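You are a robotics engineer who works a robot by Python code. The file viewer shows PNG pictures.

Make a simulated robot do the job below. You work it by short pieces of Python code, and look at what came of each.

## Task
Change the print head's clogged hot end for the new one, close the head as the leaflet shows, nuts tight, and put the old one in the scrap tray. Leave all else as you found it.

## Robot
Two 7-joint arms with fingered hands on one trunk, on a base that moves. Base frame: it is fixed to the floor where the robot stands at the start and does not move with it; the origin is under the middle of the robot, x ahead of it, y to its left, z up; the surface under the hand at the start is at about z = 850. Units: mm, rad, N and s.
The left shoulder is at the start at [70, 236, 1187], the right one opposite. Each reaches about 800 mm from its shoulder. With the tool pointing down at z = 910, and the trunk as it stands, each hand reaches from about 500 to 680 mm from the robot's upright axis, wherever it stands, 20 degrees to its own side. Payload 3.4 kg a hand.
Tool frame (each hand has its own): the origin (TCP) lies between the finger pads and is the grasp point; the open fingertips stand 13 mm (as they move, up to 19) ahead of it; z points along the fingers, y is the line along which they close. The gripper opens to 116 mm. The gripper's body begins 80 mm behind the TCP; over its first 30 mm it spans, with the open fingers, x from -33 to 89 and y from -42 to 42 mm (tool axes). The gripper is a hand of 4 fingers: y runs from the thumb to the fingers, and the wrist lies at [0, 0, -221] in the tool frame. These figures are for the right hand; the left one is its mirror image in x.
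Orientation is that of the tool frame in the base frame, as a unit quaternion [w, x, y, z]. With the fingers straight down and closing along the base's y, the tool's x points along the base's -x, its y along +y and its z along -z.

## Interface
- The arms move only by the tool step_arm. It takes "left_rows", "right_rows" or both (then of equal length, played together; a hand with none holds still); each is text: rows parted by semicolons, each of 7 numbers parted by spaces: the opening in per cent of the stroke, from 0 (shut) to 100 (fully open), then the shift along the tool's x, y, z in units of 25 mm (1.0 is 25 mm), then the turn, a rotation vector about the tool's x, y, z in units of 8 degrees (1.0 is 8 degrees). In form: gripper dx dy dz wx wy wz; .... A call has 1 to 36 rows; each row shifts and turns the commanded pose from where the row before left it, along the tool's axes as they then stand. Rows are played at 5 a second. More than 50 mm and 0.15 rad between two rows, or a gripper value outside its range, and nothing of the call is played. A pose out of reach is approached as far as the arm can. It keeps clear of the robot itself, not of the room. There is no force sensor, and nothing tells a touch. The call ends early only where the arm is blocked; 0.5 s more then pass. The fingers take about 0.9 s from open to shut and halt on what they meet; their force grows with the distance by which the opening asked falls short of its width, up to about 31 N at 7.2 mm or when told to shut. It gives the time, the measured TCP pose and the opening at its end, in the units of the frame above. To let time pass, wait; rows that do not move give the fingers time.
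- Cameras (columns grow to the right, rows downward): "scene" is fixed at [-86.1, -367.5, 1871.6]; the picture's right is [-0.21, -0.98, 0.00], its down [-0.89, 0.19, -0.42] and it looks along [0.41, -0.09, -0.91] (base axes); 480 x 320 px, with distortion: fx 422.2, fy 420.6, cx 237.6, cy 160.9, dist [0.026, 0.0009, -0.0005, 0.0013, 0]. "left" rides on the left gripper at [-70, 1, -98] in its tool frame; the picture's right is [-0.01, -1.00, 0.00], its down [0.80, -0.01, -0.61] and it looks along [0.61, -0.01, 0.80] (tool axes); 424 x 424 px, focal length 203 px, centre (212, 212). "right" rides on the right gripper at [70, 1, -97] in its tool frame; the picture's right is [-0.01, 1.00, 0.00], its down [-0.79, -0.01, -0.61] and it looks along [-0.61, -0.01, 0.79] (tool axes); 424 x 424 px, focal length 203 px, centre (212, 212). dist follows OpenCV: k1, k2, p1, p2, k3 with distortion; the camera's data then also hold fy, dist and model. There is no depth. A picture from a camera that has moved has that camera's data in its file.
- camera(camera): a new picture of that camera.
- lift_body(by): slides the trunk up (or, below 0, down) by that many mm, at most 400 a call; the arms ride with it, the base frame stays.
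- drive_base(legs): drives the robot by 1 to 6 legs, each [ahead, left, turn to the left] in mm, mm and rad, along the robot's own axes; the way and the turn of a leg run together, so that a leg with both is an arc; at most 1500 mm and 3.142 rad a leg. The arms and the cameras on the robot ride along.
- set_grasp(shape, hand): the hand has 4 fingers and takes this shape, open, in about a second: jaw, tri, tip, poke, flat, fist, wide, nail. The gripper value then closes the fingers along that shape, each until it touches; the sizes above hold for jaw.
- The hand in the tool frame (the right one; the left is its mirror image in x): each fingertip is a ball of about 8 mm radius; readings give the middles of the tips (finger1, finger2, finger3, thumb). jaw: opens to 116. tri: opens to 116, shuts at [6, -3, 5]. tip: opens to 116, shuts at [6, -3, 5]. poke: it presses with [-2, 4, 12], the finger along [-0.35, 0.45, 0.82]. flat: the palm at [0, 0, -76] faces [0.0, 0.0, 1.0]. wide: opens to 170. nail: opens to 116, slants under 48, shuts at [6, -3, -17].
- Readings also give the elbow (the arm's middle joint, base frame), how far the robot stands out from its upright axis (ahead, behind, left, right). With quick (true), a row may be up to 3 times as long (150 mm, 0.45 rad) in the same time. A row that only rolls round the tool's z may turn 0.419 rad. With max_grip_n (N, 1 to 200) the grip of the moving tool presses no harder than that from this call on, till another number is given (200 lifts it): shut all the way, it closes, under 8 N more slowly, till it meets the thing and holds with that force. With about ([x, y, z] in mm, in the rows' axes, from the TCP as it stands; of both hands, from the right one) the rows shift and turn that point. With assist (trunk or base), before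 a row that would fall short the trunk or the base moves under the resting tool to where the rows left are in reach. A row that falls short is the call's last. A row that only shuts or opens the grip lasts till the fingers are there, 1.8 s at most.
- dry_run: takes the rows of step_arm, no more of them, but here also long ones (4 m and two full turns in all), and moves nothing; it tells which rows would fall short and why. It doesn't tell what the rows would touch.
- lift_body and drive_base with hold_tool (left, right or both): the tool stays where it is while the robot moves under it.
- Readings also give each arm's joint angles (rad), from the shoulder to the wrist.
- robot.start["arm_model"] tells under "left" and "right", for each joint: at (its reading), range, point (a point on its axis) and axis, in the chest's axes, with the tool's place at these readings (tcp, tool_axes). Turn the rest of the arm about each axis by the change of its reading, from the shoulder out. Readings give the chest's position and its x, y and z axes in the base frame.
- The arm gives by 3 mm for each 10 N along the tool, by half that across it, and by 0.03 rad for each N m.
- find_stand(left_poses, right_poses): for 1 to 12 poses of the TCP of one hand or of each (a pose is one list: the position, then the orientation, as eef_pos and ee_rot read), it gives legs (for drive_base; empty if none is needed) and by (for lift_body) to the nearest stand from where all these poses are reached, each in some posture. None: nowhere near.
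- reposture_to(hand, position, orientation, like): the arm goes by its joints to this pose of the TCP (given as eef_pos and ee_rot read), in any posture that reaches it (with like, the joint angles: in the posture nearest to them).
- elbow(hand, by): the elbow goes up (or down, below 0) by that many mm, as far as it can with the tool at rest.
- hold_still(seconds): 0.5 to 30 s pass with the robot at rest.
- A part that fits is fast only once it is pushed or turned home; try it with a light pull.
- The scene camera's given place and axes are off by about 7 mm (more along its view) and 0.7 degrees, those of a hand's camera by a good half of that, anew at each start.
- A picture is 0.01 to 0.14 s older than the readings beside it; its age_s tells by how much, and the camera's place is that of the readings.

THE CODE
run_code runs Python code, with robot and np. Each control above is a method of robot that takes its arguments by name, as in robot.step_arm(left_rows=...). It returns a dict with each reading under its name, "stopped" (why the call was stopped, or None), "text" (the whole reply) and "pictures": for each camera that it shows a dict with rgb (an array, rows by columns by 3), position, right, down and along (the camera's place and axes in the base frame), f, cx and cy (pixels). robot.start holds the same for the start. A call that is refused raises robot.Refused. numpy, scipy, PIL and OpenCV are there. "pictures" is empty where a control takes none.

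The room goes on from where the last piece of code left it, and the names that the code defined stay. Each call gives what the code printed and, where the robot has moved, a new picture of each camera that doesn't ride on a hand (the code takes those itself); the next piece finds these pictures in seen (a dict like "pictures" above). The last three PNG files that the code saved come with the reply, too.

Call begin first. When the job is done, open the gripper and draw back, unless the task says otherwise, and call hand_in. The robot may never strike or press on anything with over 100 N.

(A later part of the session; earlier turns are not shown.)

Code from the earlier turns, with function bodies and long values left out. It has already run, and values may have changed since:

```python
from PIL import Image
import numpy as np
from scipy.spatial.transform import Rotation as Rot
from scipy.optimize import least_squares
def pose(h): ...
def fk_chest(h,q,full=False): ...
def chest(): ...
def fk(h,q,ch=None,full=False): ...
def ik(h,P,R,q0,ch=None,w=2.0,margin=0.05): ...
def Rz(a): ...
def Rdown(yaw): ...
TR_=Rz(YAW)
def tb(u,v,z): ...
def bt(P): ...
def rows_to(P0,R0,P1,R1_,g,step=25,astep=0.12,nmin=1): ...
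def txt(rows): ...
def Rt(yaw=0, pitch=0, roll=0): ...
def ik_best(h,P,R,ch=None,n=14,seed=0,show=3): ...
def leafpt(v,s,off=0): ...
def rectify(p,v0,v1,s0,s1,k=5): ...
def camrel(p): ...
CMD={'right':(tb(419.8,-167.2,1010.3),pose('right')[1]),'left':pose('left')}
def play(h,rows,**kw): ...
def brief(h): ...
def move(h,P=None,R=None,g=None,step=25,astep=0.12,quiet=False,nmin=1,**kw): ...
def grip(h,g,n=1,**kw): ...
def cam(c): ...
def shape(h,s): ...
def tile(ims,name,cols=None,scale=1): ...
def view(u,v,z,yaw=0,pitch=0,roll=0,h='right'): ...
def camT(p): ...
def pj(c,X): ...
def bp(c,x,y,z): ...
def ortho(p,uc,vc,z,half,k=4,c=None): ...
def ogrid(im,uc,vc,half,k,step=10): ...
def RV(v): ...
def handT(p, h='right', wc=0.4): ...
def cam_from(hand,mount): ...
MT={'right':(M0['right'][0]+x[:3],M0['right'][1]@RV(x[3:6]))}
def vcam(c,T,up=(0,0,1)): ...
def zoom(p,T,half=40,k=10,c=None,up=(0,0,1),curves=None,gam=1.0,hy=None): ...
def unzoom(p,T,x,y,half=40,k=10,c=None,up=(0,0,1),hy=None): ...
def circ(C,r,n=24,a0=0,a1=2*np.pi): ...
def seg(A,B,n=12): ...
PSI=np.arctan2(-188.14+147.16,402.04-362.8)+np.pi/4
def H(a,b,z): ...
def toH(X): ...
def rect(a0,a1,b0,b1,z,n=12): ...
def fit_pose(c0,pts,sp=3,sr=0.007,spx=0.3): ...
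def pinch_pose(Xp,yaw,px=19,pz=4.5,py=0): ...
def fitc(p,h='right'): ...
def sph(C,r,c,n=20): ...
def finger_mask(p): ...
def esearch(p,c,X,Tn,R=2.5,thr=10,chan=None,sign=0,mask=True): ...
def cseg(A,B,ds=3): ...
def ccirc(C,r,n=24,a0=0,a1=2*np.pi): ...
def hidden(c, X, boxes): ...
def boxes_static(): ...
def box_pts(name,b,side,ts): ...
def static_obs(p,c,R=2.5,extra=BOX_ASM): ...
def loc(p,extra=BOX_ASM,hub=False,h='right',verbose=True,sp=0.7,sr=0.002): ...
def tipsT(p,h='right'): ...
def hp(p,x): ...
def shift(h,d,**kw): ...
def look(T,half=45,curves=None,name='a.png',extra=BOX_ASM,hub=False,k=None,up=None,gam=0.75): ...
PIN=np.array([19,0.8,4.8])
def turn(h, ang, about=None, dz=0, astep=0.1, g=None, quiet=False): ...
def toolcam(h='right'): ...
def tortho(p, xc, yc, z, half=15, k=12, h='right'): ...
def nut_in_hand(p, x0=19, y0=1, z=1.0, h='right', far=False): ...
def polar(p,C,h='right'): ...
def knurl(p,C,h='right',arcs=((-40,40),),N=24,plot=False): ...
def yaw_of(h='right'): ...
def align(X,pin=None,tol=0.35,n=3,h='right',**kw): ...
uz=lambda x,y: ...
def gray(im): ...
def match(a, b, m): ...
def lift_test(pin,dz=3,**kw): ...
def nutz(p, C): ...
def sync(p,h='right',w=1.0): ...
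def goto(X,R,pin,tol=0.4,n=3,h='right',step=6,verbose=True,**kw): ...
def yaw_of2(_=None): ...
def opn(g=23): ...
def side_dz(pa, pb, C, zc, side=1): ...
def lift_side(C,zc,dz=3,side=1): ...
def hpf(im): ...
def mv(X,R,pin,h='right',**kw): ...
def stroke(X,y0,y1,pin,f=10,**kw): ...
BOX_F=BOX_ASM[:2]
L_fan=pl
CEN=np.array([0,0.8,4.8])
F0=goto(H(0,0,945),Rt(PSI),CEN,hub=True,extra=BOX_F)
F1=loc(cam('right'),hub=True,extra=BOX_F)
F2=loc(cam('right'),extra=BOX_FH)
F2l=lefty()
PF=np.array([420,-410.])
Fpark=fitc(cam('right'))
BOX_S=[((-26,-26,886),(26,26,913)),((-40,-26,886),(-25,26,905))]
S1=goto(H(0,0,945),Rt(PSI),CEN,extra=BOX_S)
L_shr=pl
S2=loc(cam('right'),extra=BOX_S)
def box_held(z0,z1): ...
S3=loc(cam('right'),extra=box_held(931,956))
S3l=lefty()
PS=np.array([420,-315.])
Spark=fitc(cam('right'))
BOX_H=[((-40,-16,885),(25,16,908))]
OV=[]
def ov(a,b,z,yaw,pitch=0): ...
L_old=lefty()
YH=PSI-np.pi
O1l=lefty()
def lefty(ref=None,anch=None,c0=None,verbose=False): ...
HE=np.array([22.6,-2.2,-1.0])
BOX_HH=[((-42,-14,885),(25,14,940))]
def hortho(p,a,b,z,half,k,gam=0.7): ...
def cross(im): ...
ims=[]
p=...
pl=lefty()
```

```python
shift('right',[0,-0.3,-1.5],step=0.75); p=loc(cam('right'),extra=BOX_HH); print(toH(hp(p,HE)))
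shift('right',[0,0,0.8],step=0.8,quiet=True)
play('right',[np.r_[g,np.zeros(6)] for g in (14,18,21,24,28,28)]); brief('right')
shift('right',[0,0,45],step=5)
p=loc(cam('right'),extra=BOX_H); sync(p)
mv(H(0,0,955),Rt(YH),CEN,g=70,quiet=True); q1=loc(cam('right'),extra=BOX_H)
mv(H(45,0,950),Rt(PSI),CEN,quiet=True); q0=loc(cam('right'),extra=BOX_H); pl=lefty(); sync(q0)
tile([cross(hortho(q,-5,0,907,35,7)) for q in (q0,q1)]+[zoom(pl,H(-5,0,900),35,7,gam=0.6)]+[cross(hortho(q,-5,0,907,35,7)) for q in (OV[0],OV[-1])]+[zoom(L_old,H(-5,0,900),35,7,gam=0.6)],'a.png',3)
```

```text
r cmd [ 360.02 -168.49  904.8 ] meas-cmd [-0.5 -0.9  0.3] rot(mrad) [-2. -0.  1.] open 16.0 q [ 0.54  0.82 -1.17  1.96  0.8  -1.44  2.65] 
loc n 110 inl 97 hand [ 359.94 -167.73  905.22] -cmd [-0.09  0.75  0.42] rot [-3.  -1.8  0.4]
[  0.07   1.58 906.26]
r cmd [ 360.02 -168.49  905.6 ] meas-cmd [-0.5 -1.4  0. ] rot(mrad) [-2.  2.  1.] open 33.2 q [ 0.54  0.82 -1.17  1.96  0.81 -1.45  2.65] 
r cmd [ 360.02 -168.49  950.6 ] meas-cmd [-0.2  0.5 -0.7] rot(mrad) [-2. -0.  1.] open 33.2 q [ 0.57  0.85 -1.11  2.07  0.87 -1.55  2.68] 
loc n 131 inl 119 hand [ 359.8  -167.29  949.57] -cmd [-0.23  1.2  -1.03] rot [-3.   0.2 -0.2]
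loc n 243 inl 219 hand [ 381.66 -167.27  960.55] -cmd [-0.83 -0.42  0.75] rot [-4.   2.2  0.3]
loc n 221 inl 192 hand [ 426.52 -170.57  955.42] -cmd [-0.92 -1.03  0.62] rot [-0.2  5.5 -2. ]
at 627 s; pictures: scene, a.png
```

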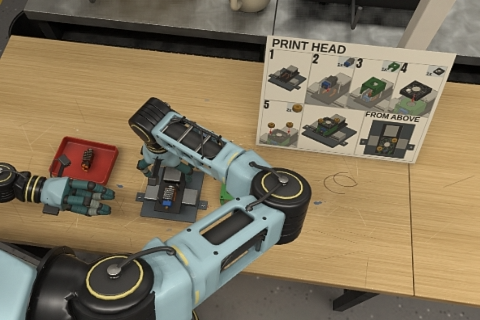

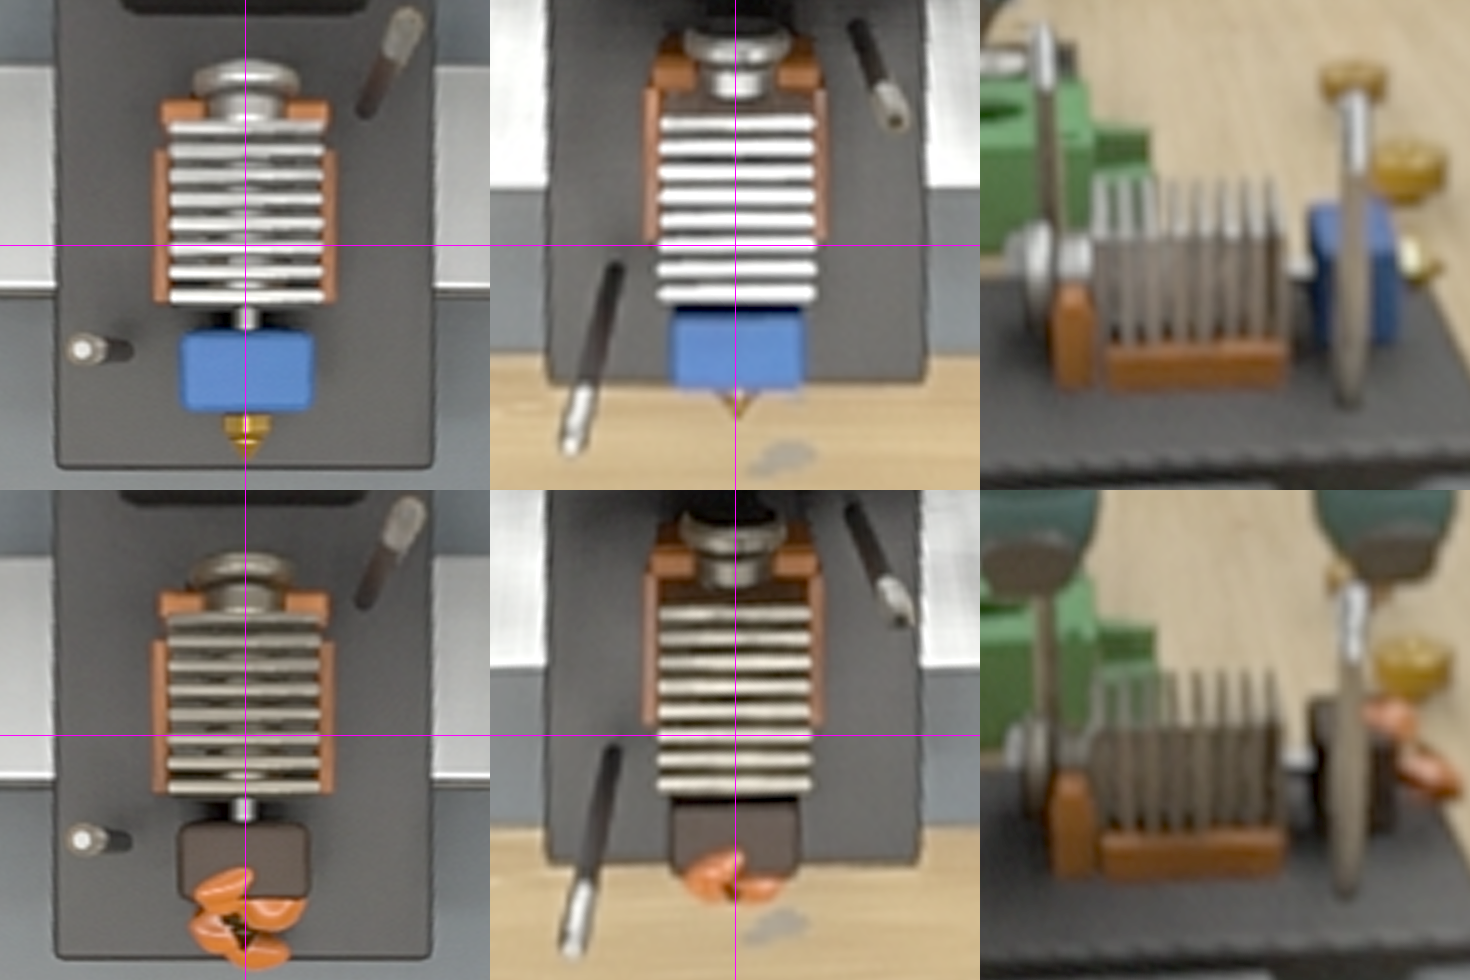

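```python
def part_curves(kind):
    cs=[ccirc([sa*20,sb*20,0],2.45,14) for sa in(1,-1) for sb in(1,-1)]
    cs.append(ccirc([0,0,0],11.0 if kind=='shroud' else 9.7,36))
    return cs
def fit_part(p,kind,c,P0,R0,sp=(2,2,0.7),st=0.01,verbose=True):
    # part frame: origin in the middle of its top face, z up; (P0,R0) in the frame of camera c
    cs=part_curves(kind); x=np.zeros(8); idx=np.concatenate([np.full(len(q[0]),i) for i,q in enumerate(cs)])
    X0=np.concatenate([q[0] for q in cs]); T0=np.concatenate([q[1] for q in cs]); rad=np.cross(T0,[0,0,1])
    def pts(x): return P0+x[:3]+(X0+rad*np.where(idx<4,x[6],x[7])[:,None])@(R0@RV(x[3:6])).T
    for it in range(4):
        e,n,k=esearch(p,c,pts(x),T0@R0.T,[4,2.5,1.5,1.2][it],thr=5,chan=[0.1,0.8,0.1],sign=0,mask=False)
        def f(x):
            r=((pj(c,pts(x))-e)*n).sum(1)[k]/0.25; return np.r_[np.sign(r)*np.sqrt(np.log1p(r*r))*(1 if it>1 else 1),x[:3]/np.array(sp),x[3:5]/st,x[5]/0.05,x[6:]/0.3]
        x=least_squares(f,x,x_scale=[1,1,1,.02,.02,.02,1,1]).x
    r=((pj(c,pts(x))-e)*n).sum(1)[k]; P,R=P0+x[:3],R0@RV(x[3:6])
    if verbose: print(kind,'at',P,'rot(mrad)',(x[3:6]*1000).round(),'dr',x[6:],'inl',(np.abs(r)<0.4).sum(),'/',len(X0))
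    return P,R
RPT=np.diag([-1,1,-1.])   # part axes in the tool frame for a hand at yaw 0
print('ref'); fit_part(S2,'shroud',MT['right'],np.array([0,0.5,-2.8]),RPT,sp=(2,2,2)); fit_part(S3,'shroud',MT['right'],np.array([0,0.5,-2.8]),RPT,sp=(2,2,2)); fit_part(Spark,'shroud',MT['right'],np.array([0,0.5,-2.8]),RPT,sp=(2,2,2))
P_,R_=fit_part(S1,'shroud',S1['fit'],H(0,0,910.6),Rz(PSI),sp=(2,2,2)); print(toH(P_))
mv([*PS,950],Rt(0),CEN,g=54,step=20)
mv([*PS,890],Rt(0),CEN,step=15)
p=fitc(cam('right')); P_,R_=fit_part(p,'shroud',p['fit'],np.r_[PS,876],np.eye(3),sp=(2,2,1))
Image.fromarray(cross(ortho(p,*P_,40,8))).save('a.png')
```

```text
ref
shroud at [ 0.86  0.45 -2.9 ] rot(mrad) [-1.  2. -3.] dr [ 0.11 -0.07] inl 78 / 92
shroud at [ 0.73  0.5  -2.68] rot(mrad) [ 0. -1. -2.] dr [ 0.04 -0.1 ] inl 85 / 92
shroud at [ 0.78  0.95 -5.08] rot(mrad) [-3. -1. -2.] dr [0.06 0.04] inl 87 / 92
shroud at [ 382.09 -168.12  910.58] rot(mrad) [1. 2. 2.] dr [ 0.02 -0.06] inl 78 / 92
[ -0.37  -0.48 910.58]
r cmd [ 420.  -315.8  954.8] meas-cmd [-0.6  0.5 -0.7] rot(mrad) [-4. -3. -1.] open 61.6 q [ 0.96  1.19 -1.42  1.85  1.22 -1.23 -0.86] 
r cmd [ 420.  -315.8  894.8] meas-cmd [ 0.2 -1.2 -1.3] rot(mrad) [-4. -3. -3.] open 61.6 q [ 0.92  1.1  -1.52  1.7   1.18 -1.09 -0.87] 
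shroud at [ 419.09 -314.86  876.6 ] rot(mrad) [ -1.   0. -11.] dr [0.03 0.04] inl 92 / 92
at 631 s; pictures: scene, a.png
```

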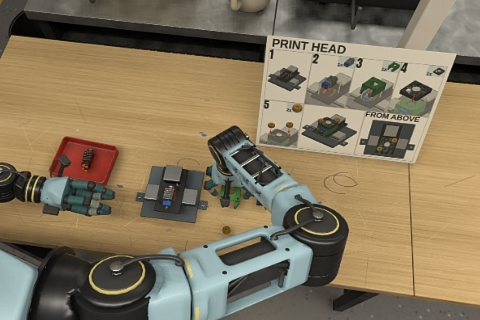

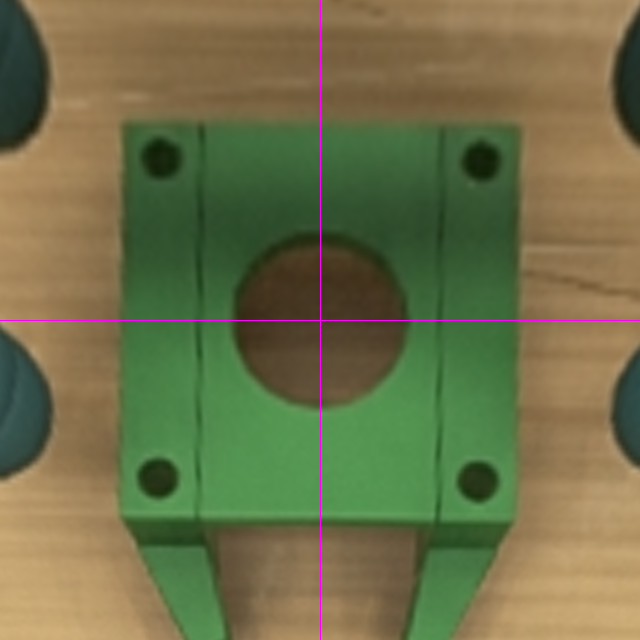

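```python
SH=np.array([0,0.6,-2.8])
mv(P_,Rt(-0.009),SH,step=5)
p=fitc(cam('right')); Pt,Rt_=fit_part(p,'shroud',MT['right'],SH,RPT,sp=(2,2,2))
play('right',[np.zeros(7)]*6,max_grip_n=10); brief('right')
p=fitc(cam('right')); Pt,Rt_=fit_part(p,'shroud',MT['right'],SH,RPT,sp=(2,2,2))
shift('right',[0,0,15],step=4)
mv([*PS,972],Rt(0),SH,step=15)
p=fitc(cam('right')); Pt,Rt_=fit_part(p,'shroud',MT['right'],SH,RPT,sp=(2,2,2))
mv(H(0,0,970),Rt(PSI),Pt,step=15)
def held_state(kind,P0,hgt,extra,verbose=True):
    p=loc(cam('right'),extra=extra,verbose=False); Pt,Rp=fit_part(p,kind,MT['right'],P0,RPT,sp=(1.5,1.5,1.5),verbose=False)
    Ph,Rh=p['hand']; R=Rh@Rp; B=toH(Ph+Rh@Pt-hgt*R[:,2]); rv=Rot.from_matrix(Rz(PSI).T@R).as_rotvec()
    if verbose: print(kind,'in hand',Pt,'bottom centre (head)',B,'rot mrad',(rv*1000).round(),'hand-cmd',(Ph-bt(p['cmd'][0])).round(1))
    return p,Pt,B,rv
p,Pt,B,rv=held_state('shroud',Pt,26,box_held(943,970))
```

```text
r cmd [ 419.09 -315.46  873.8 ] meas-cmd [ 0.6 -0.8 -1.9] rot(mrad) [-2. -0.  0.] open 61.6 q [ 0.88  1.05 -1.52  1.64  1.16 -1.05 -0.87] 
shroud at [ 0.38  0.21 -4.23] rot(mrad) [ 1.  0. -1.] dr [0.06 0.01] inl 84 / 92
r cmd [ 419.09 -315.46  873.8 ] meas-cmd [ 0.5 -0.9 -2. ] rot(mrad) [-2. -0.  0.] open 45.1 q [ 0.88  1.05 -1.52  1.64  1.16 -1.05 -0.87] 
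shroud at [ 0.21  0.67 -4.66] rot(mrad) [-5.  5. -9.] dr [0.06 0.04] inl 89 / 92
r cmd [ 419.09 -315.46  888.8 ] meas-cmd [ 0.8  1.4 -0.1] rot(mrad) [-2. -0.  0.] open 45.1 q [ 0.9   1.09 -1.51  1.69  1.17 -1.09 -0.86] 
r cmd [ 420.  -315.6  969.2] meas-cmd [ 1.1  0.8 -1.8] rot(mrad) [-2. -0. -1.] open 45.1 q [ 1.    1.2  -1.43  1.88  1.25 -1.26 -0.85] 
shroud at [ 0.22  0.69 -4.64] rot(mrad) [-4.  5. -8.] dr [ 0.02 -0.03] inl 82 / 92
r cmd [ 382.68 -168.35  965.36] meas-cmd [2.4 1.7 0.3] rot(mrad) [4. 3. 5.] open 45.1 q [ 0.97  0.89 -1.47  2.02  1.07 -1.4  -0.4 ] 
shroud in hand [ 0.22  0.68 -4.63] bottom centre (head) [  0.99   0.54 944.45] rot mrad [-2.  7. -4.] hand-cmd [1.2 0.6 0.5]
at 640 s; pictures: scene
```

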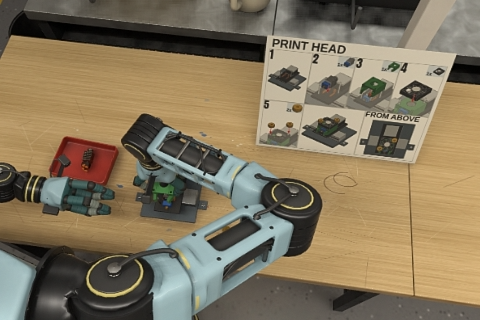

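```python
def nudge(dH,rv,pivot_tool,step=3,h='right'):
    P,R=CMD[h]; A=P+R@pivot_tool; Rn=RV(TR_@Rz(PSI)@np.array(rv,float))@R
    move(h,A+TR_@Rz(PSI)@np.array(dH,float)-Rn@pivot_tool,Rn,step=step,quiet=True)
def servo_part(kind,Pt,hgt,target,boxf,n=5,tol=0.3):
    for i in range(n):
        zb=bt(CMD['right'][0])[2]-Pt[2]-hgt
        p,Pt,B,rv=held_state(kind,Pt,hgt,boxf(zb,zb+hgt)); d=np.array(target)-B
        if (np.abs(d[:2]).max()<tol and abs(d[2])<0.7 and np.abs(rv).max()<0.006) or i==n-1: break
        g=1 if i==0 else 0.8
        nudge(d*g,-rv*g*(np.abs(rv)>0.003),Pt+[0,0,hgt])
    return p,Pt,B,rv
p,Pt,B,rv=servo_part('shroud',Pt,26,[0,0,931],box_held)
pl=lefty(verbose=True)
def rectB(B,z): return rect(B[0]-25,B[0]+25,B[1]-25,B[1]+25,z,10)
studs=[seg(H(-20,20,885),H(-20,20,928.7),10),seg(H(20,-20,885),H(20,-20,928.7),10)]
P3,R3=fit_part(S3,'shroud',S3['fit'],H(0,0,955),Rz(PSI),sp=(2,2,2)); B3=toH(P3); print(B3)
tile([zoom(pl,H(0,0,930),42,9,gam=0.6,curves=[rectB(B,B[2]),rectB(B,B[2]+26)]+studs),zoom(S3l,H(0,0,930),42,9,gam=0.6,curves=[rectB(B3,B3[2]-26),rectB(B3,B3[2])]+studs)],'a.png')
```

```text
shroud in hand [ 0.21  0.68 -4.62] bottom centre (head) [  1.     0.54 944.45] rot mrad [-2.  7. -4.] hand-cmd [1.2 0.6 0.5]
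shroud in hand [ 0.18  0.68 -4.61] bottom centre (head) [ -1.21  -1.93 929.71] rot mrad [-7. -2. -1.] hand-cmd [-0.2 -1.2 -0.8]
shroud in hand [ 0.19  0.68 -4.62] bottom centre (head) [ -0.97  -0.9  930.87] rot mrad [ 1. -0. -2.] hand-cmd [-0.9 -1.7 -0.7]
shroud in hand [ 0.19  0.68 -4.62] bottom centre (head) [  0.44  -0.11 931.31] rot mrad [ 0. -0. -1.] hand-cmd [-0.2 -1.7 -0.4]
shroud in hand [ 0.2   0.68 -4.64] bottom centre (head) [  0.43   0.49 930.97] rot mrad [ 0.  0. -2.] hand-cmd [ 0.2 -1.2 -0.5]
8 [-0.32 -0.29 -0.18] [-0.28  0.29  0.48] [ 0.1 -0.  -0.2  0.  -0.  -0.3  0.1  0.2 -0.   0.  -0.  -0.2  0.   0.1  0.   0.1]
shroud at [ 382.16 -168.6   955.24] rot(mrad) [-1. -2. -2.] dr [ 0.04 -0.1 ] inl 85 / 92
[ -0.28  -0.96 955.24]
at 643 s; pictures: scene, a.png
```

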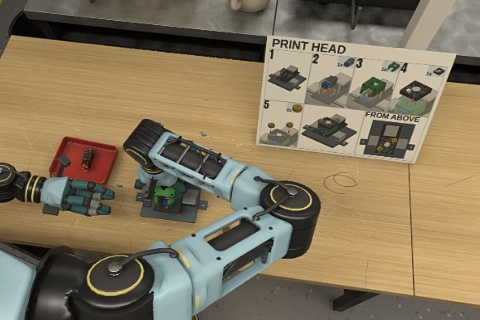

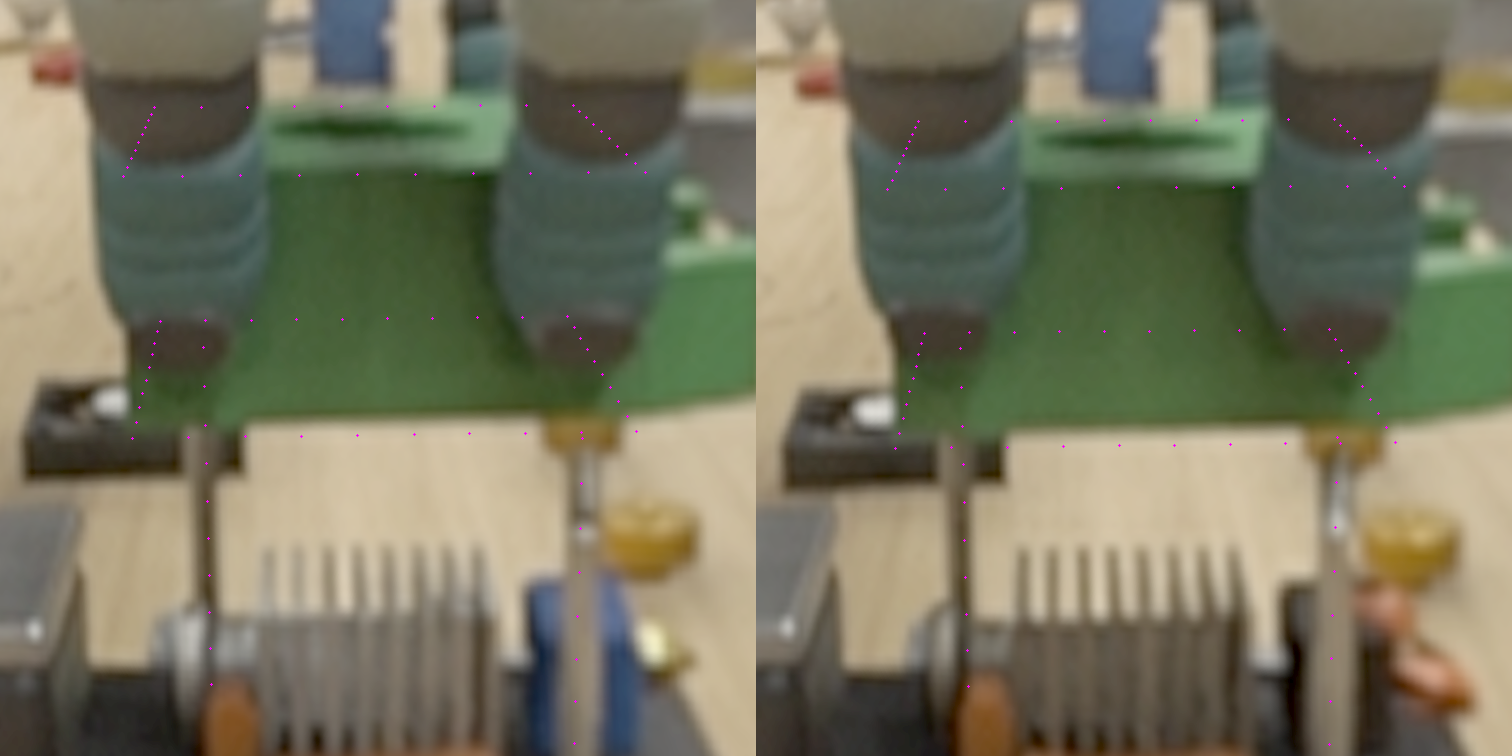

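```python
def descend(kind,Pt,hgt,steps,boxf,lim=1.8,centre=True):
    for dz in steps:
        nudge([0,0,dz],[0,0,0],Pt,step=1.0 if abs(dz)<4 else 1.5); zb=bt(CMD['right'][0])[2]-Pt[2]-hgt
        p,Pn,B,rv=held_state(kind,Pt,hgt,boxf(zb,zb+hgt))
        held=(p['hand'][0][2]-bt(CMD['right'][0])[2])-(Pn[2]-Pt[2])
        if held>lim: print('held up by',held); return p,B,False
    return p,B,True
nudge([-0.2,-0.2,0],[0,0,0],Pt)
p,B,ok=descend('shroud',Pt,26,[-2,-2,-2,-3,-3],box_held,lim=1.3)
pl=lefty()
tile([zoom(pl,H(0,0,920),42,8,gam=0.6),tortho(p,0,1,-4.6,42,8)],'a.png')
```

```text
shroud in hand [ 0.18  0.69 -4.62] bottom centre (head) [ -0.24   1.39 928.81] rot mrad [ 0. -0. -2.] hand-cmd [-0.3 -0.1 -0.6]
shroud in hand [ 0.2   0.68 -4.65] bottom centre (head) [  0.38   1.09 927.25] rot mrad [-0.  1. -2.] hand-cmd [ 0.4 -0.4 -0.2]
shroud in hand [ 0.17  0.65 -4.64] bottom centre (head) [  0.35   0.93 926.64] rot mrad [-1.  0. -1.] hand-cmd [ 0.3 -0.5  1.2]
shroud in hand [ 0.23  0.67 -4.65] bottom centre (head) [  0.68   0.49 923.26] rot mrad [ 1.  4. -1.] hand-cmd [ 0.8 -1.   0.8]
shroud in hand [ 0.2   0.65 -4.62] bottom centre (head) [  0.58   0.34 919.88] rot mrad [ 1.  1. -2.] hand-cmd [ 0.5 -1.1  0.5]
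at 648 s; pictures: scene, a.png
```

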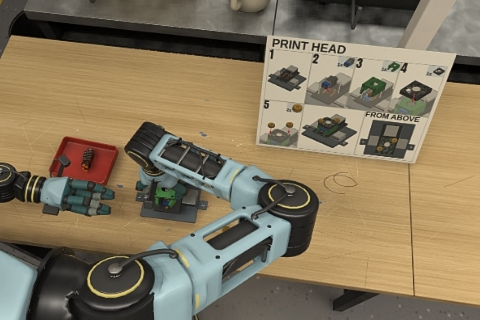

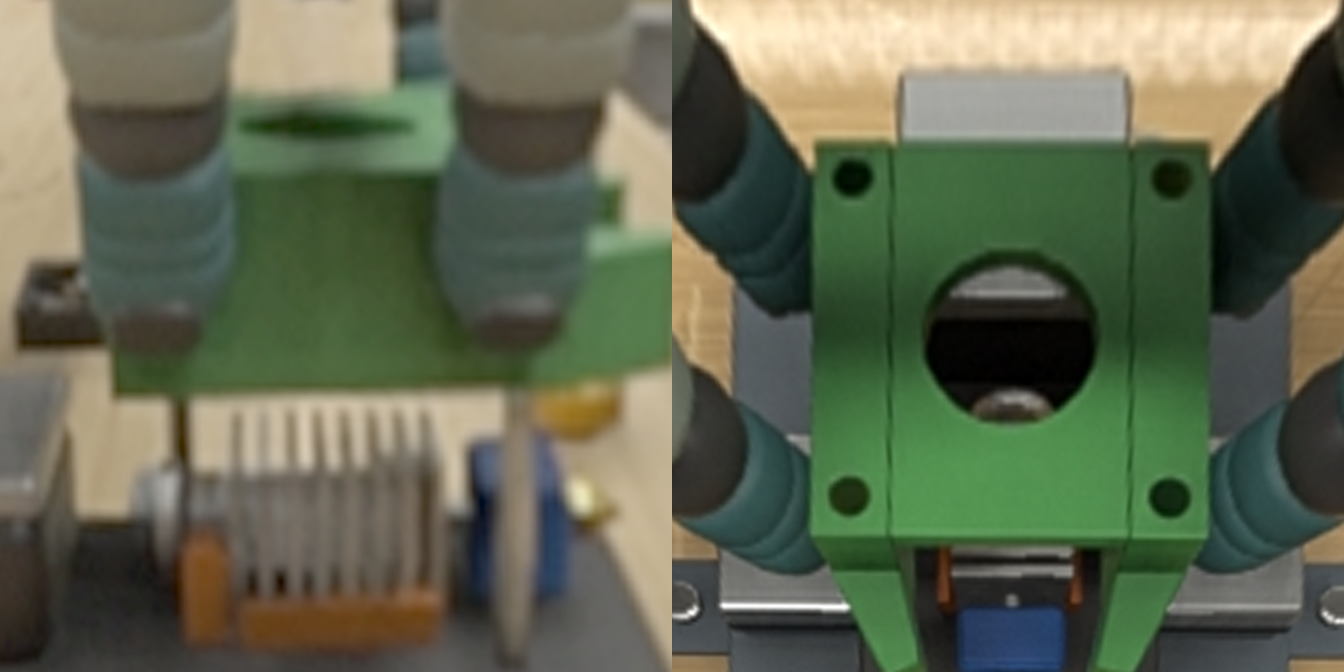

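```python
nudge([0,-0.7,0],[0,0,0],Pt)
p,B,ok=descend('shroud',Pt,26,[-7,-7,-7,-7,-4,-2],box_held,lim=2.2)
pl=lefty()
tile([zoom(pl,H(0,0,905),42,8,gam=0.6),tortho(p,0,1,-4.6,42,8)],'a.png')
```

```text
shroud in hand [ 0.16  0.65 -4.59] bottom centre (head) [ -0.21   0.07 913.46] rot mrad [-0.  0. -2.] hand-cmd [-0.3 -0.6  1.1]
shroud in hand [ 0.18  0.65 -4.59] bottom centre (head) [  0.71   0.34 905.92] rot mrad [ 1.  0. -2.] hand-cmd [ 0.6 -0.4  0.5]
shroud in hand [ 0.34  0.67 -4.7 ] bottom centre (head) [  0.73  -0.01 899.41] rot mrad [ 3.  2. -3.] hand-cmd [ 0.9 -0.8  0.9]
shroud in hand [ 0.45  0.68 -5.01] bottom centre (head) [  0.32   0.48 892.42] rot mrad [-3.  9. -7.] hand-cmd [ 0.8 -0.2  0.6]
shroud in hand [ 0.13  0.62 -4.48] bottom centre (head) [  0.51   0.33 886.68] rot mrad [ 1. -3. -2.] hand-cmd [ 0.3 -0.4 -0.6]
shroud in hand [ 0.34  0.66 -4.6 ] bottom centre (head) [ -0.04   0.03 885.27] rot mrad [-3. -2. -1.] hand-cmd [-0.  -0.6 -0.1]
at 655 s; pictures: scene, a.png
```

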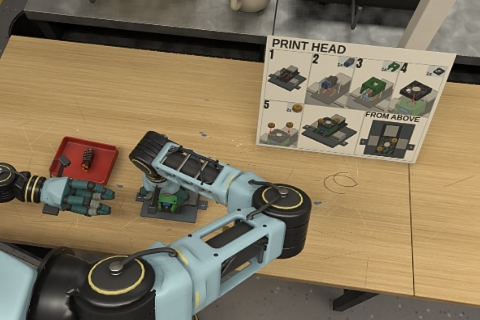

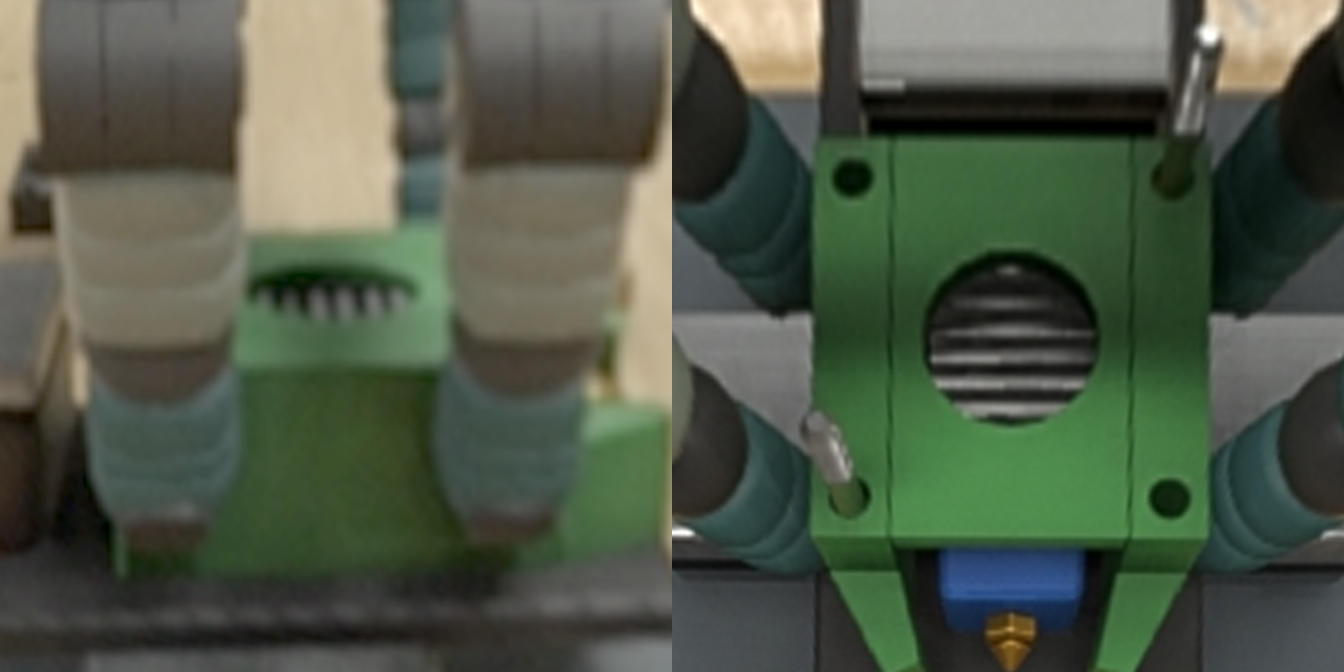

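```python
p,B,ok=descend('shroud',Pt,26,[-1,-1],box_held,lim=2.2)
nudge([0,0,0.8],[0,0,0],Pt)
play('right',[np.r_[g,np.zeros(6)] for g in (38,42,45,48,51,54,54)]); brief('right')
shift('right',[0,0,44],step=6); p=loc(cam('right'),extra=BOX_S); sync(p)
P_,R_=fit_part(p,'shroud',p['fit'],H(0,0,910.6),Rz(PSI),sp=(2,2,2)); print(toH(P_)); pl=lefty()
tile([zoom(q,H(0,0,905),42,8,gam=0.6) for q in (pl,L_shr)],'a.png')
print('fan refs'); 
P_,R_=fit_part(F0,'fan',F0['fit'],H(0,0,922.6),Rz(PSI),sp=(2,2,2)); print(toH(P_))
for q in (F1,F2,Fpark): fit_part(q,'fan',MT['right'],np.array([0,0.5,2.4]),RPT,sp=(2,2,2))
mv([*PF,945],Rt(0),CEN,g=54,step=20)
mv([*PF,880],Rt(0),CEN,step=15)
p=fitc(cam('right')); P_,R_=fit_part(p,'fan',p['fit'],np.r_[PF,862.5],np.eye(3),sp=(2,2,1))
Image.fromarray(cross(ortho(p,*P_,40,7))).save('b.png')
```

```text
shroud in hand [ 0.37  0.56 -4.59] bottom centre (head) [  0.86   0.09 884.73] rot mrad [ 1. -5. -1.] hand-cmd [ 0.8 -0.6  0.3]
shroud in hand [ 0.37  0.55 -4.63] bottom centre (head) [  0.94   0.13 884.64] rot mrad [-1. -5. -1.] hand-cmd [ 0.9 -0.5  1.2]
r cmd [ 382.75 -167.57  905.59] meas-cmd [ 0.4 -0.1 -0.5] rot(mrad) [-1.  1.  3.] open 61.4 q [ 0.91  0.84 -1.55  1.89  0.98 -1.27 -0.41] 
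r cmd [ 382.75 -167.57  949.59] meas-cmd [ 0.1 -1.9  0.2] rot(mrad) [-1.  1.  5.] open 61.8 q [ 0.97  0.89 -1.5   2.    1.05 -1.36 -0.4 ] 
loc n 128 inl 113 hand [ 382.82 -169.4   949.87] -cmd [ 0.07 -1.84  0.28] rot [0.  1.2 2.8]
shroud at [ 382.8  -167.58  910.29] rot(mrad) [-2. -4.  2.] dr [0.03 0.08] inl 68 / 92
[  0.33   0.07 910.29]
fan refs
fan at [ 382.26 -167.69  923.08] rot(mrad) [-9.  6.  1.] dr [-0.15 -0.  ] inl 81 / 92
[ -0.21  -0.05 923.08]
fan at [0.07 0.85 1.84] rot(mrad) [-2.  4. -8.] dr [-0.11 -0.04] inl 77 / 92
fan at [-0.09  0.81  2.18] rot(mrad) [-0. -4. -3.] dr [-0.09 -0.04] inl 91 / 92
fan at [-0.32  1.1   0.56] rot(mrad) [-5.  2.  2.] dr [-0.09 -0.08] inl 89 / 92
r cmd [ 420.  -410.8  949.8] meas-cmd [ 0.8  1.6 -0.4] rot(mrad) [ 4. -1.  1.] open 61.8 q [ 0.95  1.32 -1.43  1.69  1.35 -1.13 -1.16] 
r cmd [ 420.  -410.8  884.8] meas-cmd [-1.7  3.1 -0.5] rot(mrad) [ 4. -1.  1.] open 61.8 q [ 0.85  1.2  -1.46  1.52  1.32 -1.   -1.18] 
fan at [ 420.7  -408.32  862.05] rot(mrad) [-6. 13.  2.] dr [-0.28  0.07] inl 75 / 92
at 666 s; pictures: scene, a.png, b.png
```

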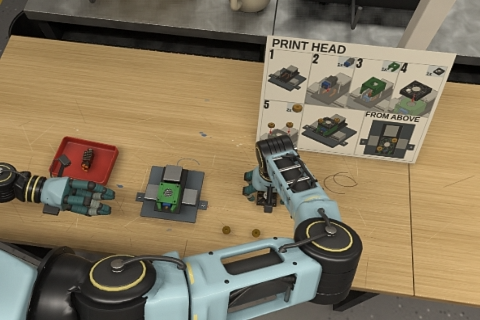

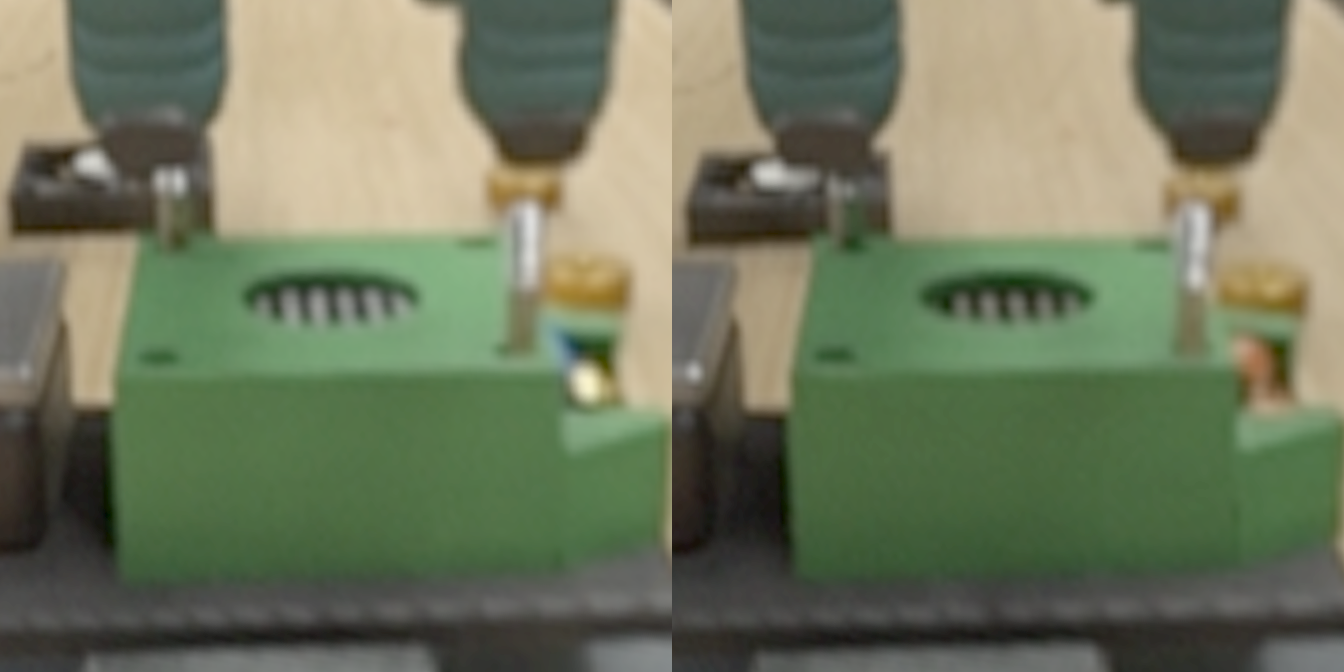

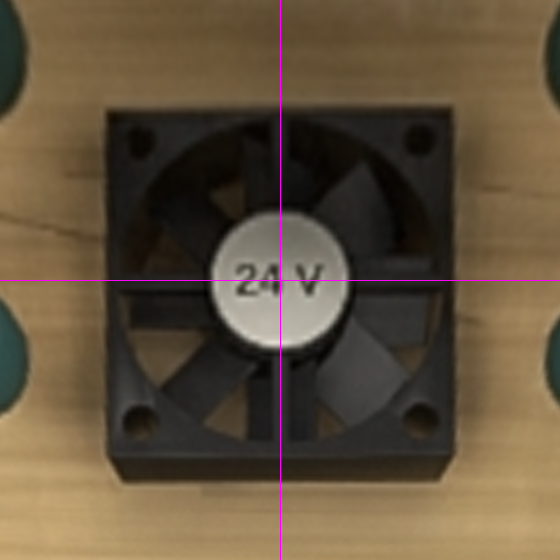

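```python
FH=np.array([0,0.7,1.9])
Pt,_=fit_part(p,'fan',MT['right'],np.array([0,-1,22.]),RPT,sp=(2,2,2))
def tshift(d,h='right',**kw): return move(h,CMD[h][0]+CMD[h][1]@np.array(d,float),**kw)
tshift(Pt-FH-[0,0,3],step=4)
p=fitc(cam('right')); Pt,_=fit_part(p,'fan',MT['right'],FH+[0,0,3],RPT,sp=(2,2,2))
tshift(Pt-FH,step=1.5)
p=fitc(cam('right')); Pt,_=fit_part(p,'fan',MT['right'],FH,RPT,sp=(2,2,2))
play('right',[np.zeros(7)]*6,max_grip_n=10); brief('right')
shift('right',[0,0,12],step=3)
p=fitc(cam('right')); Pt,_=fit_part(p,'fan',MT['right'],FH,RPT,sp=(2,2,2))
mv([*PF,958],Rt(0),Pt,step=15)
mv(H(0,0,956),Rt(PSI),Pt,step=15)
def box_fan(z0,z1): return BOX_S+[((-27,-27,z0),(27,27,z1)),((-30,-45,z0),(30,45,z1+10))]
p,Pt,B,rv=servo_part('fan',Pt,12,[0,0,931.5],box_fan)
pl=lefty()
P3,R3=fit_part(F2,'fan',F2['fit'],H(0,0,942),Rz(PSI),sp=(2,2,2)); B3=toH(P3); print(B3)
tile([zoom(pl,H(0,0,930),42,9,gam=0.6,curves=[rectB(B,B[2]),rectB(B,B[2]+12)]+studs),zoom(F2l,H(0,0,930),42,9,gam=0.6,curves=[rectB(B3,B3[2]-12),rectB(B3,B3[2])]+studs)],'a.png')
```

```text
fan at [ 2.36  1.11 16.3 ] rot(mrad) [-4. -0.  4.] dr [ 1.19 -0.5 ] inl 63 / 92
r cmd [ 417.64 -410.39  873.4 ] meas-cmd [ 0.3  2.  -0.1] rot(mrad) [ 4. -1.  1.] open 61.8 q [ 0.83  1.18 -1.47  1.5   1.31 -0.97 -1.18] 
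fan at [-2.85  0.02 10.17] rot(mrad) [-6.  7.  4.] dr [-0.14 -0.04] inl 85 / 92
r cmd [ 420.49 -411.07  865.13] meas-cmd [ 0.9  1.  -0.5] rot(mrad) [ 4. -1.  1.] open 61.8 q [ 0.83  1.15 -1.47  1.45  1.31 -0.96 -1.2 ] 
fan at [0.6  1.52 2.47] rot(mrad) [-5.  8.  4.] dr [-0.1  -0.03] inl 88 / 92
r cmd [ 420.49 -411.07  865.13] meas-cmd [ 0.9  1.  -0.6] rot(mrad) [ 4. -1.  1.] open 44.6 q [ 0.83  1.15 -1.47  1.45  1.31 -0.96 -1.2 ] 
r cmd [ 420.49 -411.07  877.13] meas-cmd [ 2.2  2.5 -1.5] rot(mrad) [ 4. -1.  1.] open 44.6 q [ 0.84  1.17 -1.46  1.49  1.31 -0.98 -1.19] 
fan at [0.59 0.77 2.24] rot(mrad) [-5. 11. -3.] dr [-0.05 -0.05] inl 87 / 92
r cmd [ 420.59 -410.77  960.24] meas-cmd [-0.2 -0.4  0.2] rot(mrad) [ 3. -4.  1.] open 44.6 q [ 0.93  1.34 -1.37  1.72  1.36 -1.16 -1.16] 
r cmd [ 383.03 -168.43  958.24] meas-cmd [0.1 3.6 1. ] rot(mrad) [-4. -3.  1.] open 44.6 q [ 0.98  0.88 -1.5   2.01  1.06 -1.39 -0.37] 
fan in hand [0.49 0.79 2.4 ] bottom centre (head) [  0.09   3.22 945.4 ] rot mrad [-10.   6.  -6.] hand-cmd [0.2 3.3 1.6]
fan in hand [0.53 0.6  2.48] bottom centre (head) [  0.35  -0.99 930.46] rot mrad [ 6. -7.  1.] hand-cmd [0.4 2.4 0.6]
fan in hand [0.53 0.6  2.49] bottom centre (head) [ -0.05  -1.   930.88] rot mrad [4. 1. 1.] hand-cmd [0.3 1.6 0.2]
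fan in hand [0.53 0.59 2.48] bottom centre (head) [  0.32  -0.63 930.62] rot mrad [-4.  2.  1.] hand-cmd [ 0.7  1.2 -0.6]
fan in hand [0.54 0.59 2.46] bottom centre (head) [ -0.63   0.15 931.53] rot mrad [-2.  2.  1.] hand-cmd [-0.   1.5 -0.4]
fan at [ 381.49 -168.79  941.71] rot(mrad) [-1. -3. -2.] dr [-0.08 -0.04] inl 90 / 92
[ -0.95  -1.17 941.71]
at 681 s; pictures: scene, a.png
```

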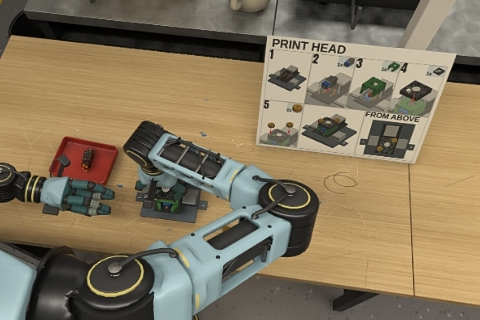

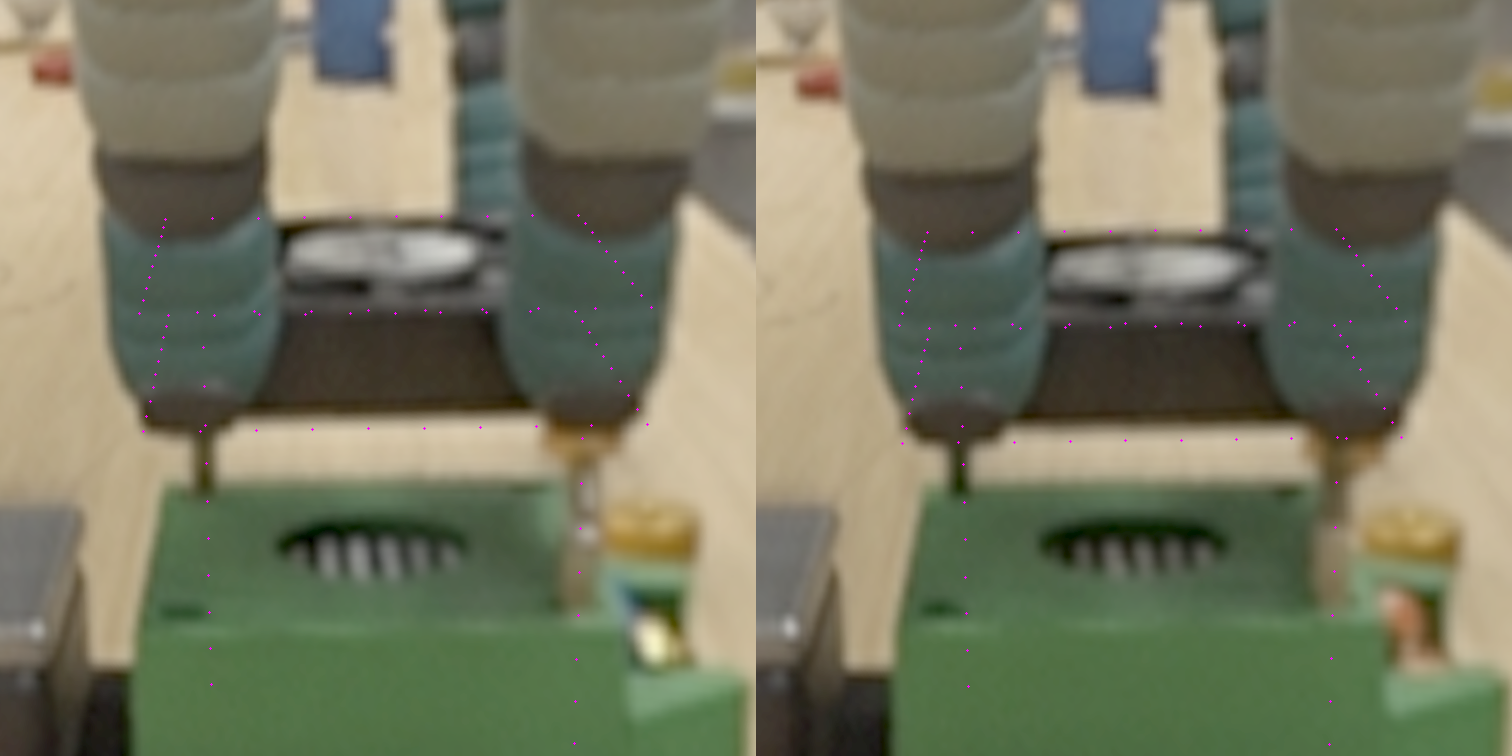

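```python
nudge([0.4,-0.4,0],[0,0,0],Pt)
p,B,ok=descend('fan',Pt,12,[-2,-2,-2,-2,-3],box_fan,lim=1.8)
pl=lefty()
tile([zoom(pl,H(0,0,920),42,8,gam=0.6),tortho(p,0,1,2.5,42,8)],'a.png')
```

```text
fan in hand [0.55 0.59 2.45] bottom centre (head) [  0.02   0.17 930.6 ] rot mrad [-2.  2.  1.] hand-cmd [0.3 2.  0.7]
fan in hand [0.55 0.59 2.43] bottom centre (head) [  0.4   -0.67 928.02] rot mrad [-3.  1.  0.] hand-cmd [0.6 1.1 0.1]
fan in hand [0.5  0.61 2.49] bottom centre (head) [  0.13  -0.77 925.4 ] rot mrad [0. 1. 1.] hand-cmd [ 0.3  1.  -0.5]
fan in hand [0.51 0.64 2.47] bottom centre (head) [  0.8   -0.79 923.42] rot mrad [-1.  0.  0.] hand-cmd [ 0.9  0.9 -0.5]
fan in hand [0.49 0.67 2.47] bottom centre (head) [ -0.08  -0.82 921.39] rot mrad [-2.  2. -1.] hand-cmd [0.1 0.9 0.5]
at 685 s; pictures: scene, a.png
```

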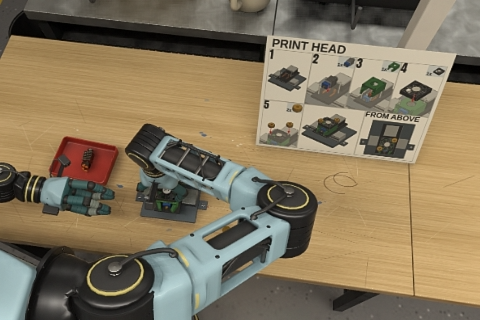

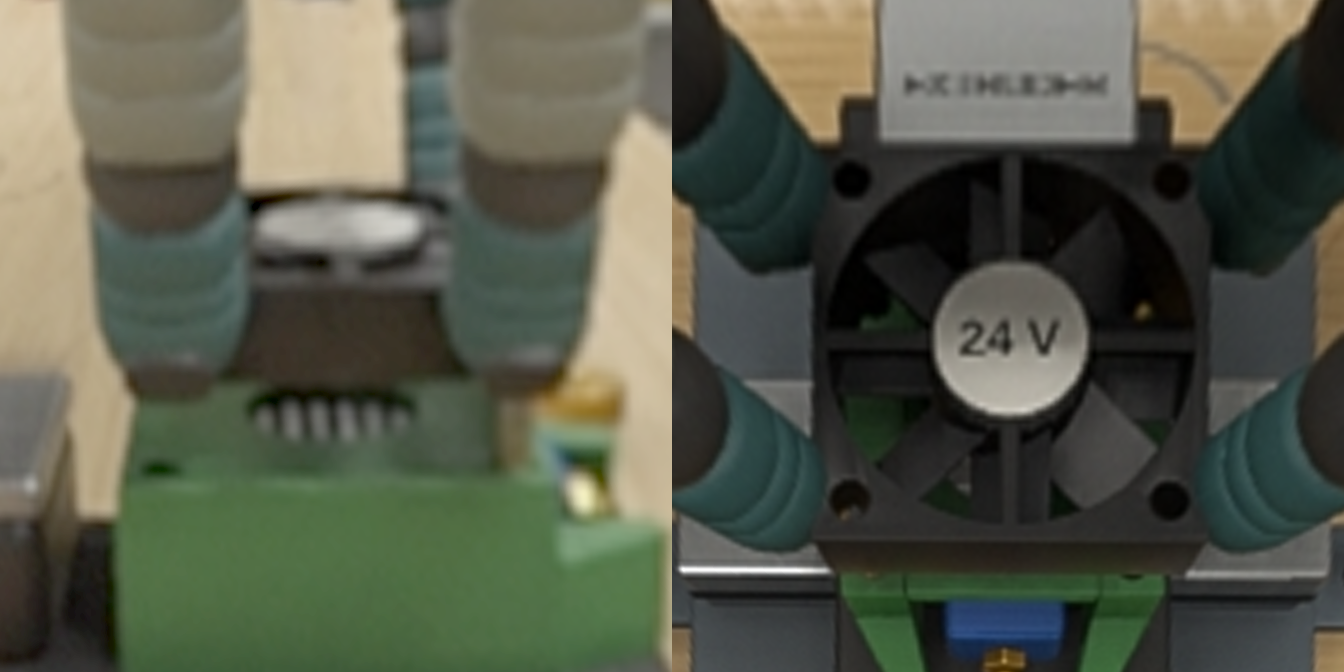

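```python
nudge([0,0.4,0],[0,0,0],Pt)
p,B,ok=descend('fan',Pt,12,[-5,-4,-1.5,-1],box_fan,lim=1.8)
nudge([0,0,0.6],[0,0,0],Pt)
play('right',[np.r_[g,np.zeros(6)] for g in (38,42,45,48,51,54,54)]); brief('right')
shift('right',[0,0,26],step=5); p=loc(cam('right'),extra=BOX_F); sync(p)
P_,R_=fit_part(p,'fan',p['fit'],H(0,0,922.6),Rz(PSI),sp=(2,2,2)); print(toH(P_))
shift('right',[0,0,20],step=10)
mv([321.4,-316.4,960],Rt(0),PIN,g=26,step=20)
pl=lefty(); L_fan2=pl
tile([zoom(q,H(0,0,915),36,9,gam=0.6,curves=[circ(H(-20,20,928.7),1,8),circ(H(20,-20,928.7),1,8)]) for q in (pl,L_fan)],'a.png')
```

```text
fan in hand [0.62 0.59 2.27] bottom centre (head) [  0.05   0.31 915.68] rot mrad [-12.  -6.  -1.] hand-cmd [ 0.2  1.8 -0.4]
fan in hand [0.66 0.6  2.17] bottom centre (head) [ -0.31  -0.7  912.84] rot mrad [-6.  5. -3.] hand-cmd [0.  0.7 0.6]
fan in hand [0.78 0.65 1.96] bottom centre (head) [  0.18  -0.72 911.46] rot mrad [-14.   2.  -6.] hand-cmd [0.6 0.7 0.5]
fan in hand [0.76 0.66 1.96] bottom centre (head) [  0.38  -0.68 911.23] rot mrad [-8. 10. -7.] hand-cmd [0.9 0.7 1.3]
held up by 1.8197568316556405
r cmd [ 382.81 -169.62  924.47] meas-cmd [ 0.6  0.3 -1.1] rot(mrad) [-6. -4. -1.] open 62.1 q [ 0.93  0.85 -1.53  1.93  1.   -1.31 -0.41] 
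r cmd [ 382.81 -169.62  950.47] meas-cmd [ 1.6  1.2 -0.4] rot(mrad) [-6. -4. -1.] open 62.2 q [ 0.96  0.89 -1.5   2.    1.04 -1.37 -0.4 ] 
loc n 113 inl 93 hand [ 382.7  -168.78  950.86] -cmd [-0.1   0.83  0.38] rot [-4.4 -3.2 -0.1]
fan at [ 382.52 -167.77  923.05] rot(mrad) [-13.  -3.  -5.] dr [-0.14 -0.01] inl 78 / 92
[  0.06  -0.12 923.05]
r cmd [ 382.7  -168.78  970.86] meas-cmd [-1.1  0.1  0.7] rot(mrad) [ 0. -0. -1.] open 62.2 q [ 0.99  0.91 -1.47  2.04  1.08 -1.41 -0.39] 
r cmd [ 340.4 -317.2  964.8] meas-cmd [-1.1  3.  -1.1] rot(mrad) [3. 5. 1.] open 28.9 q [ 0.89  1.41 -1.46  2.16  1.15 -1.17 -0.74]
at 697 s; pictures: scene, a.png
```

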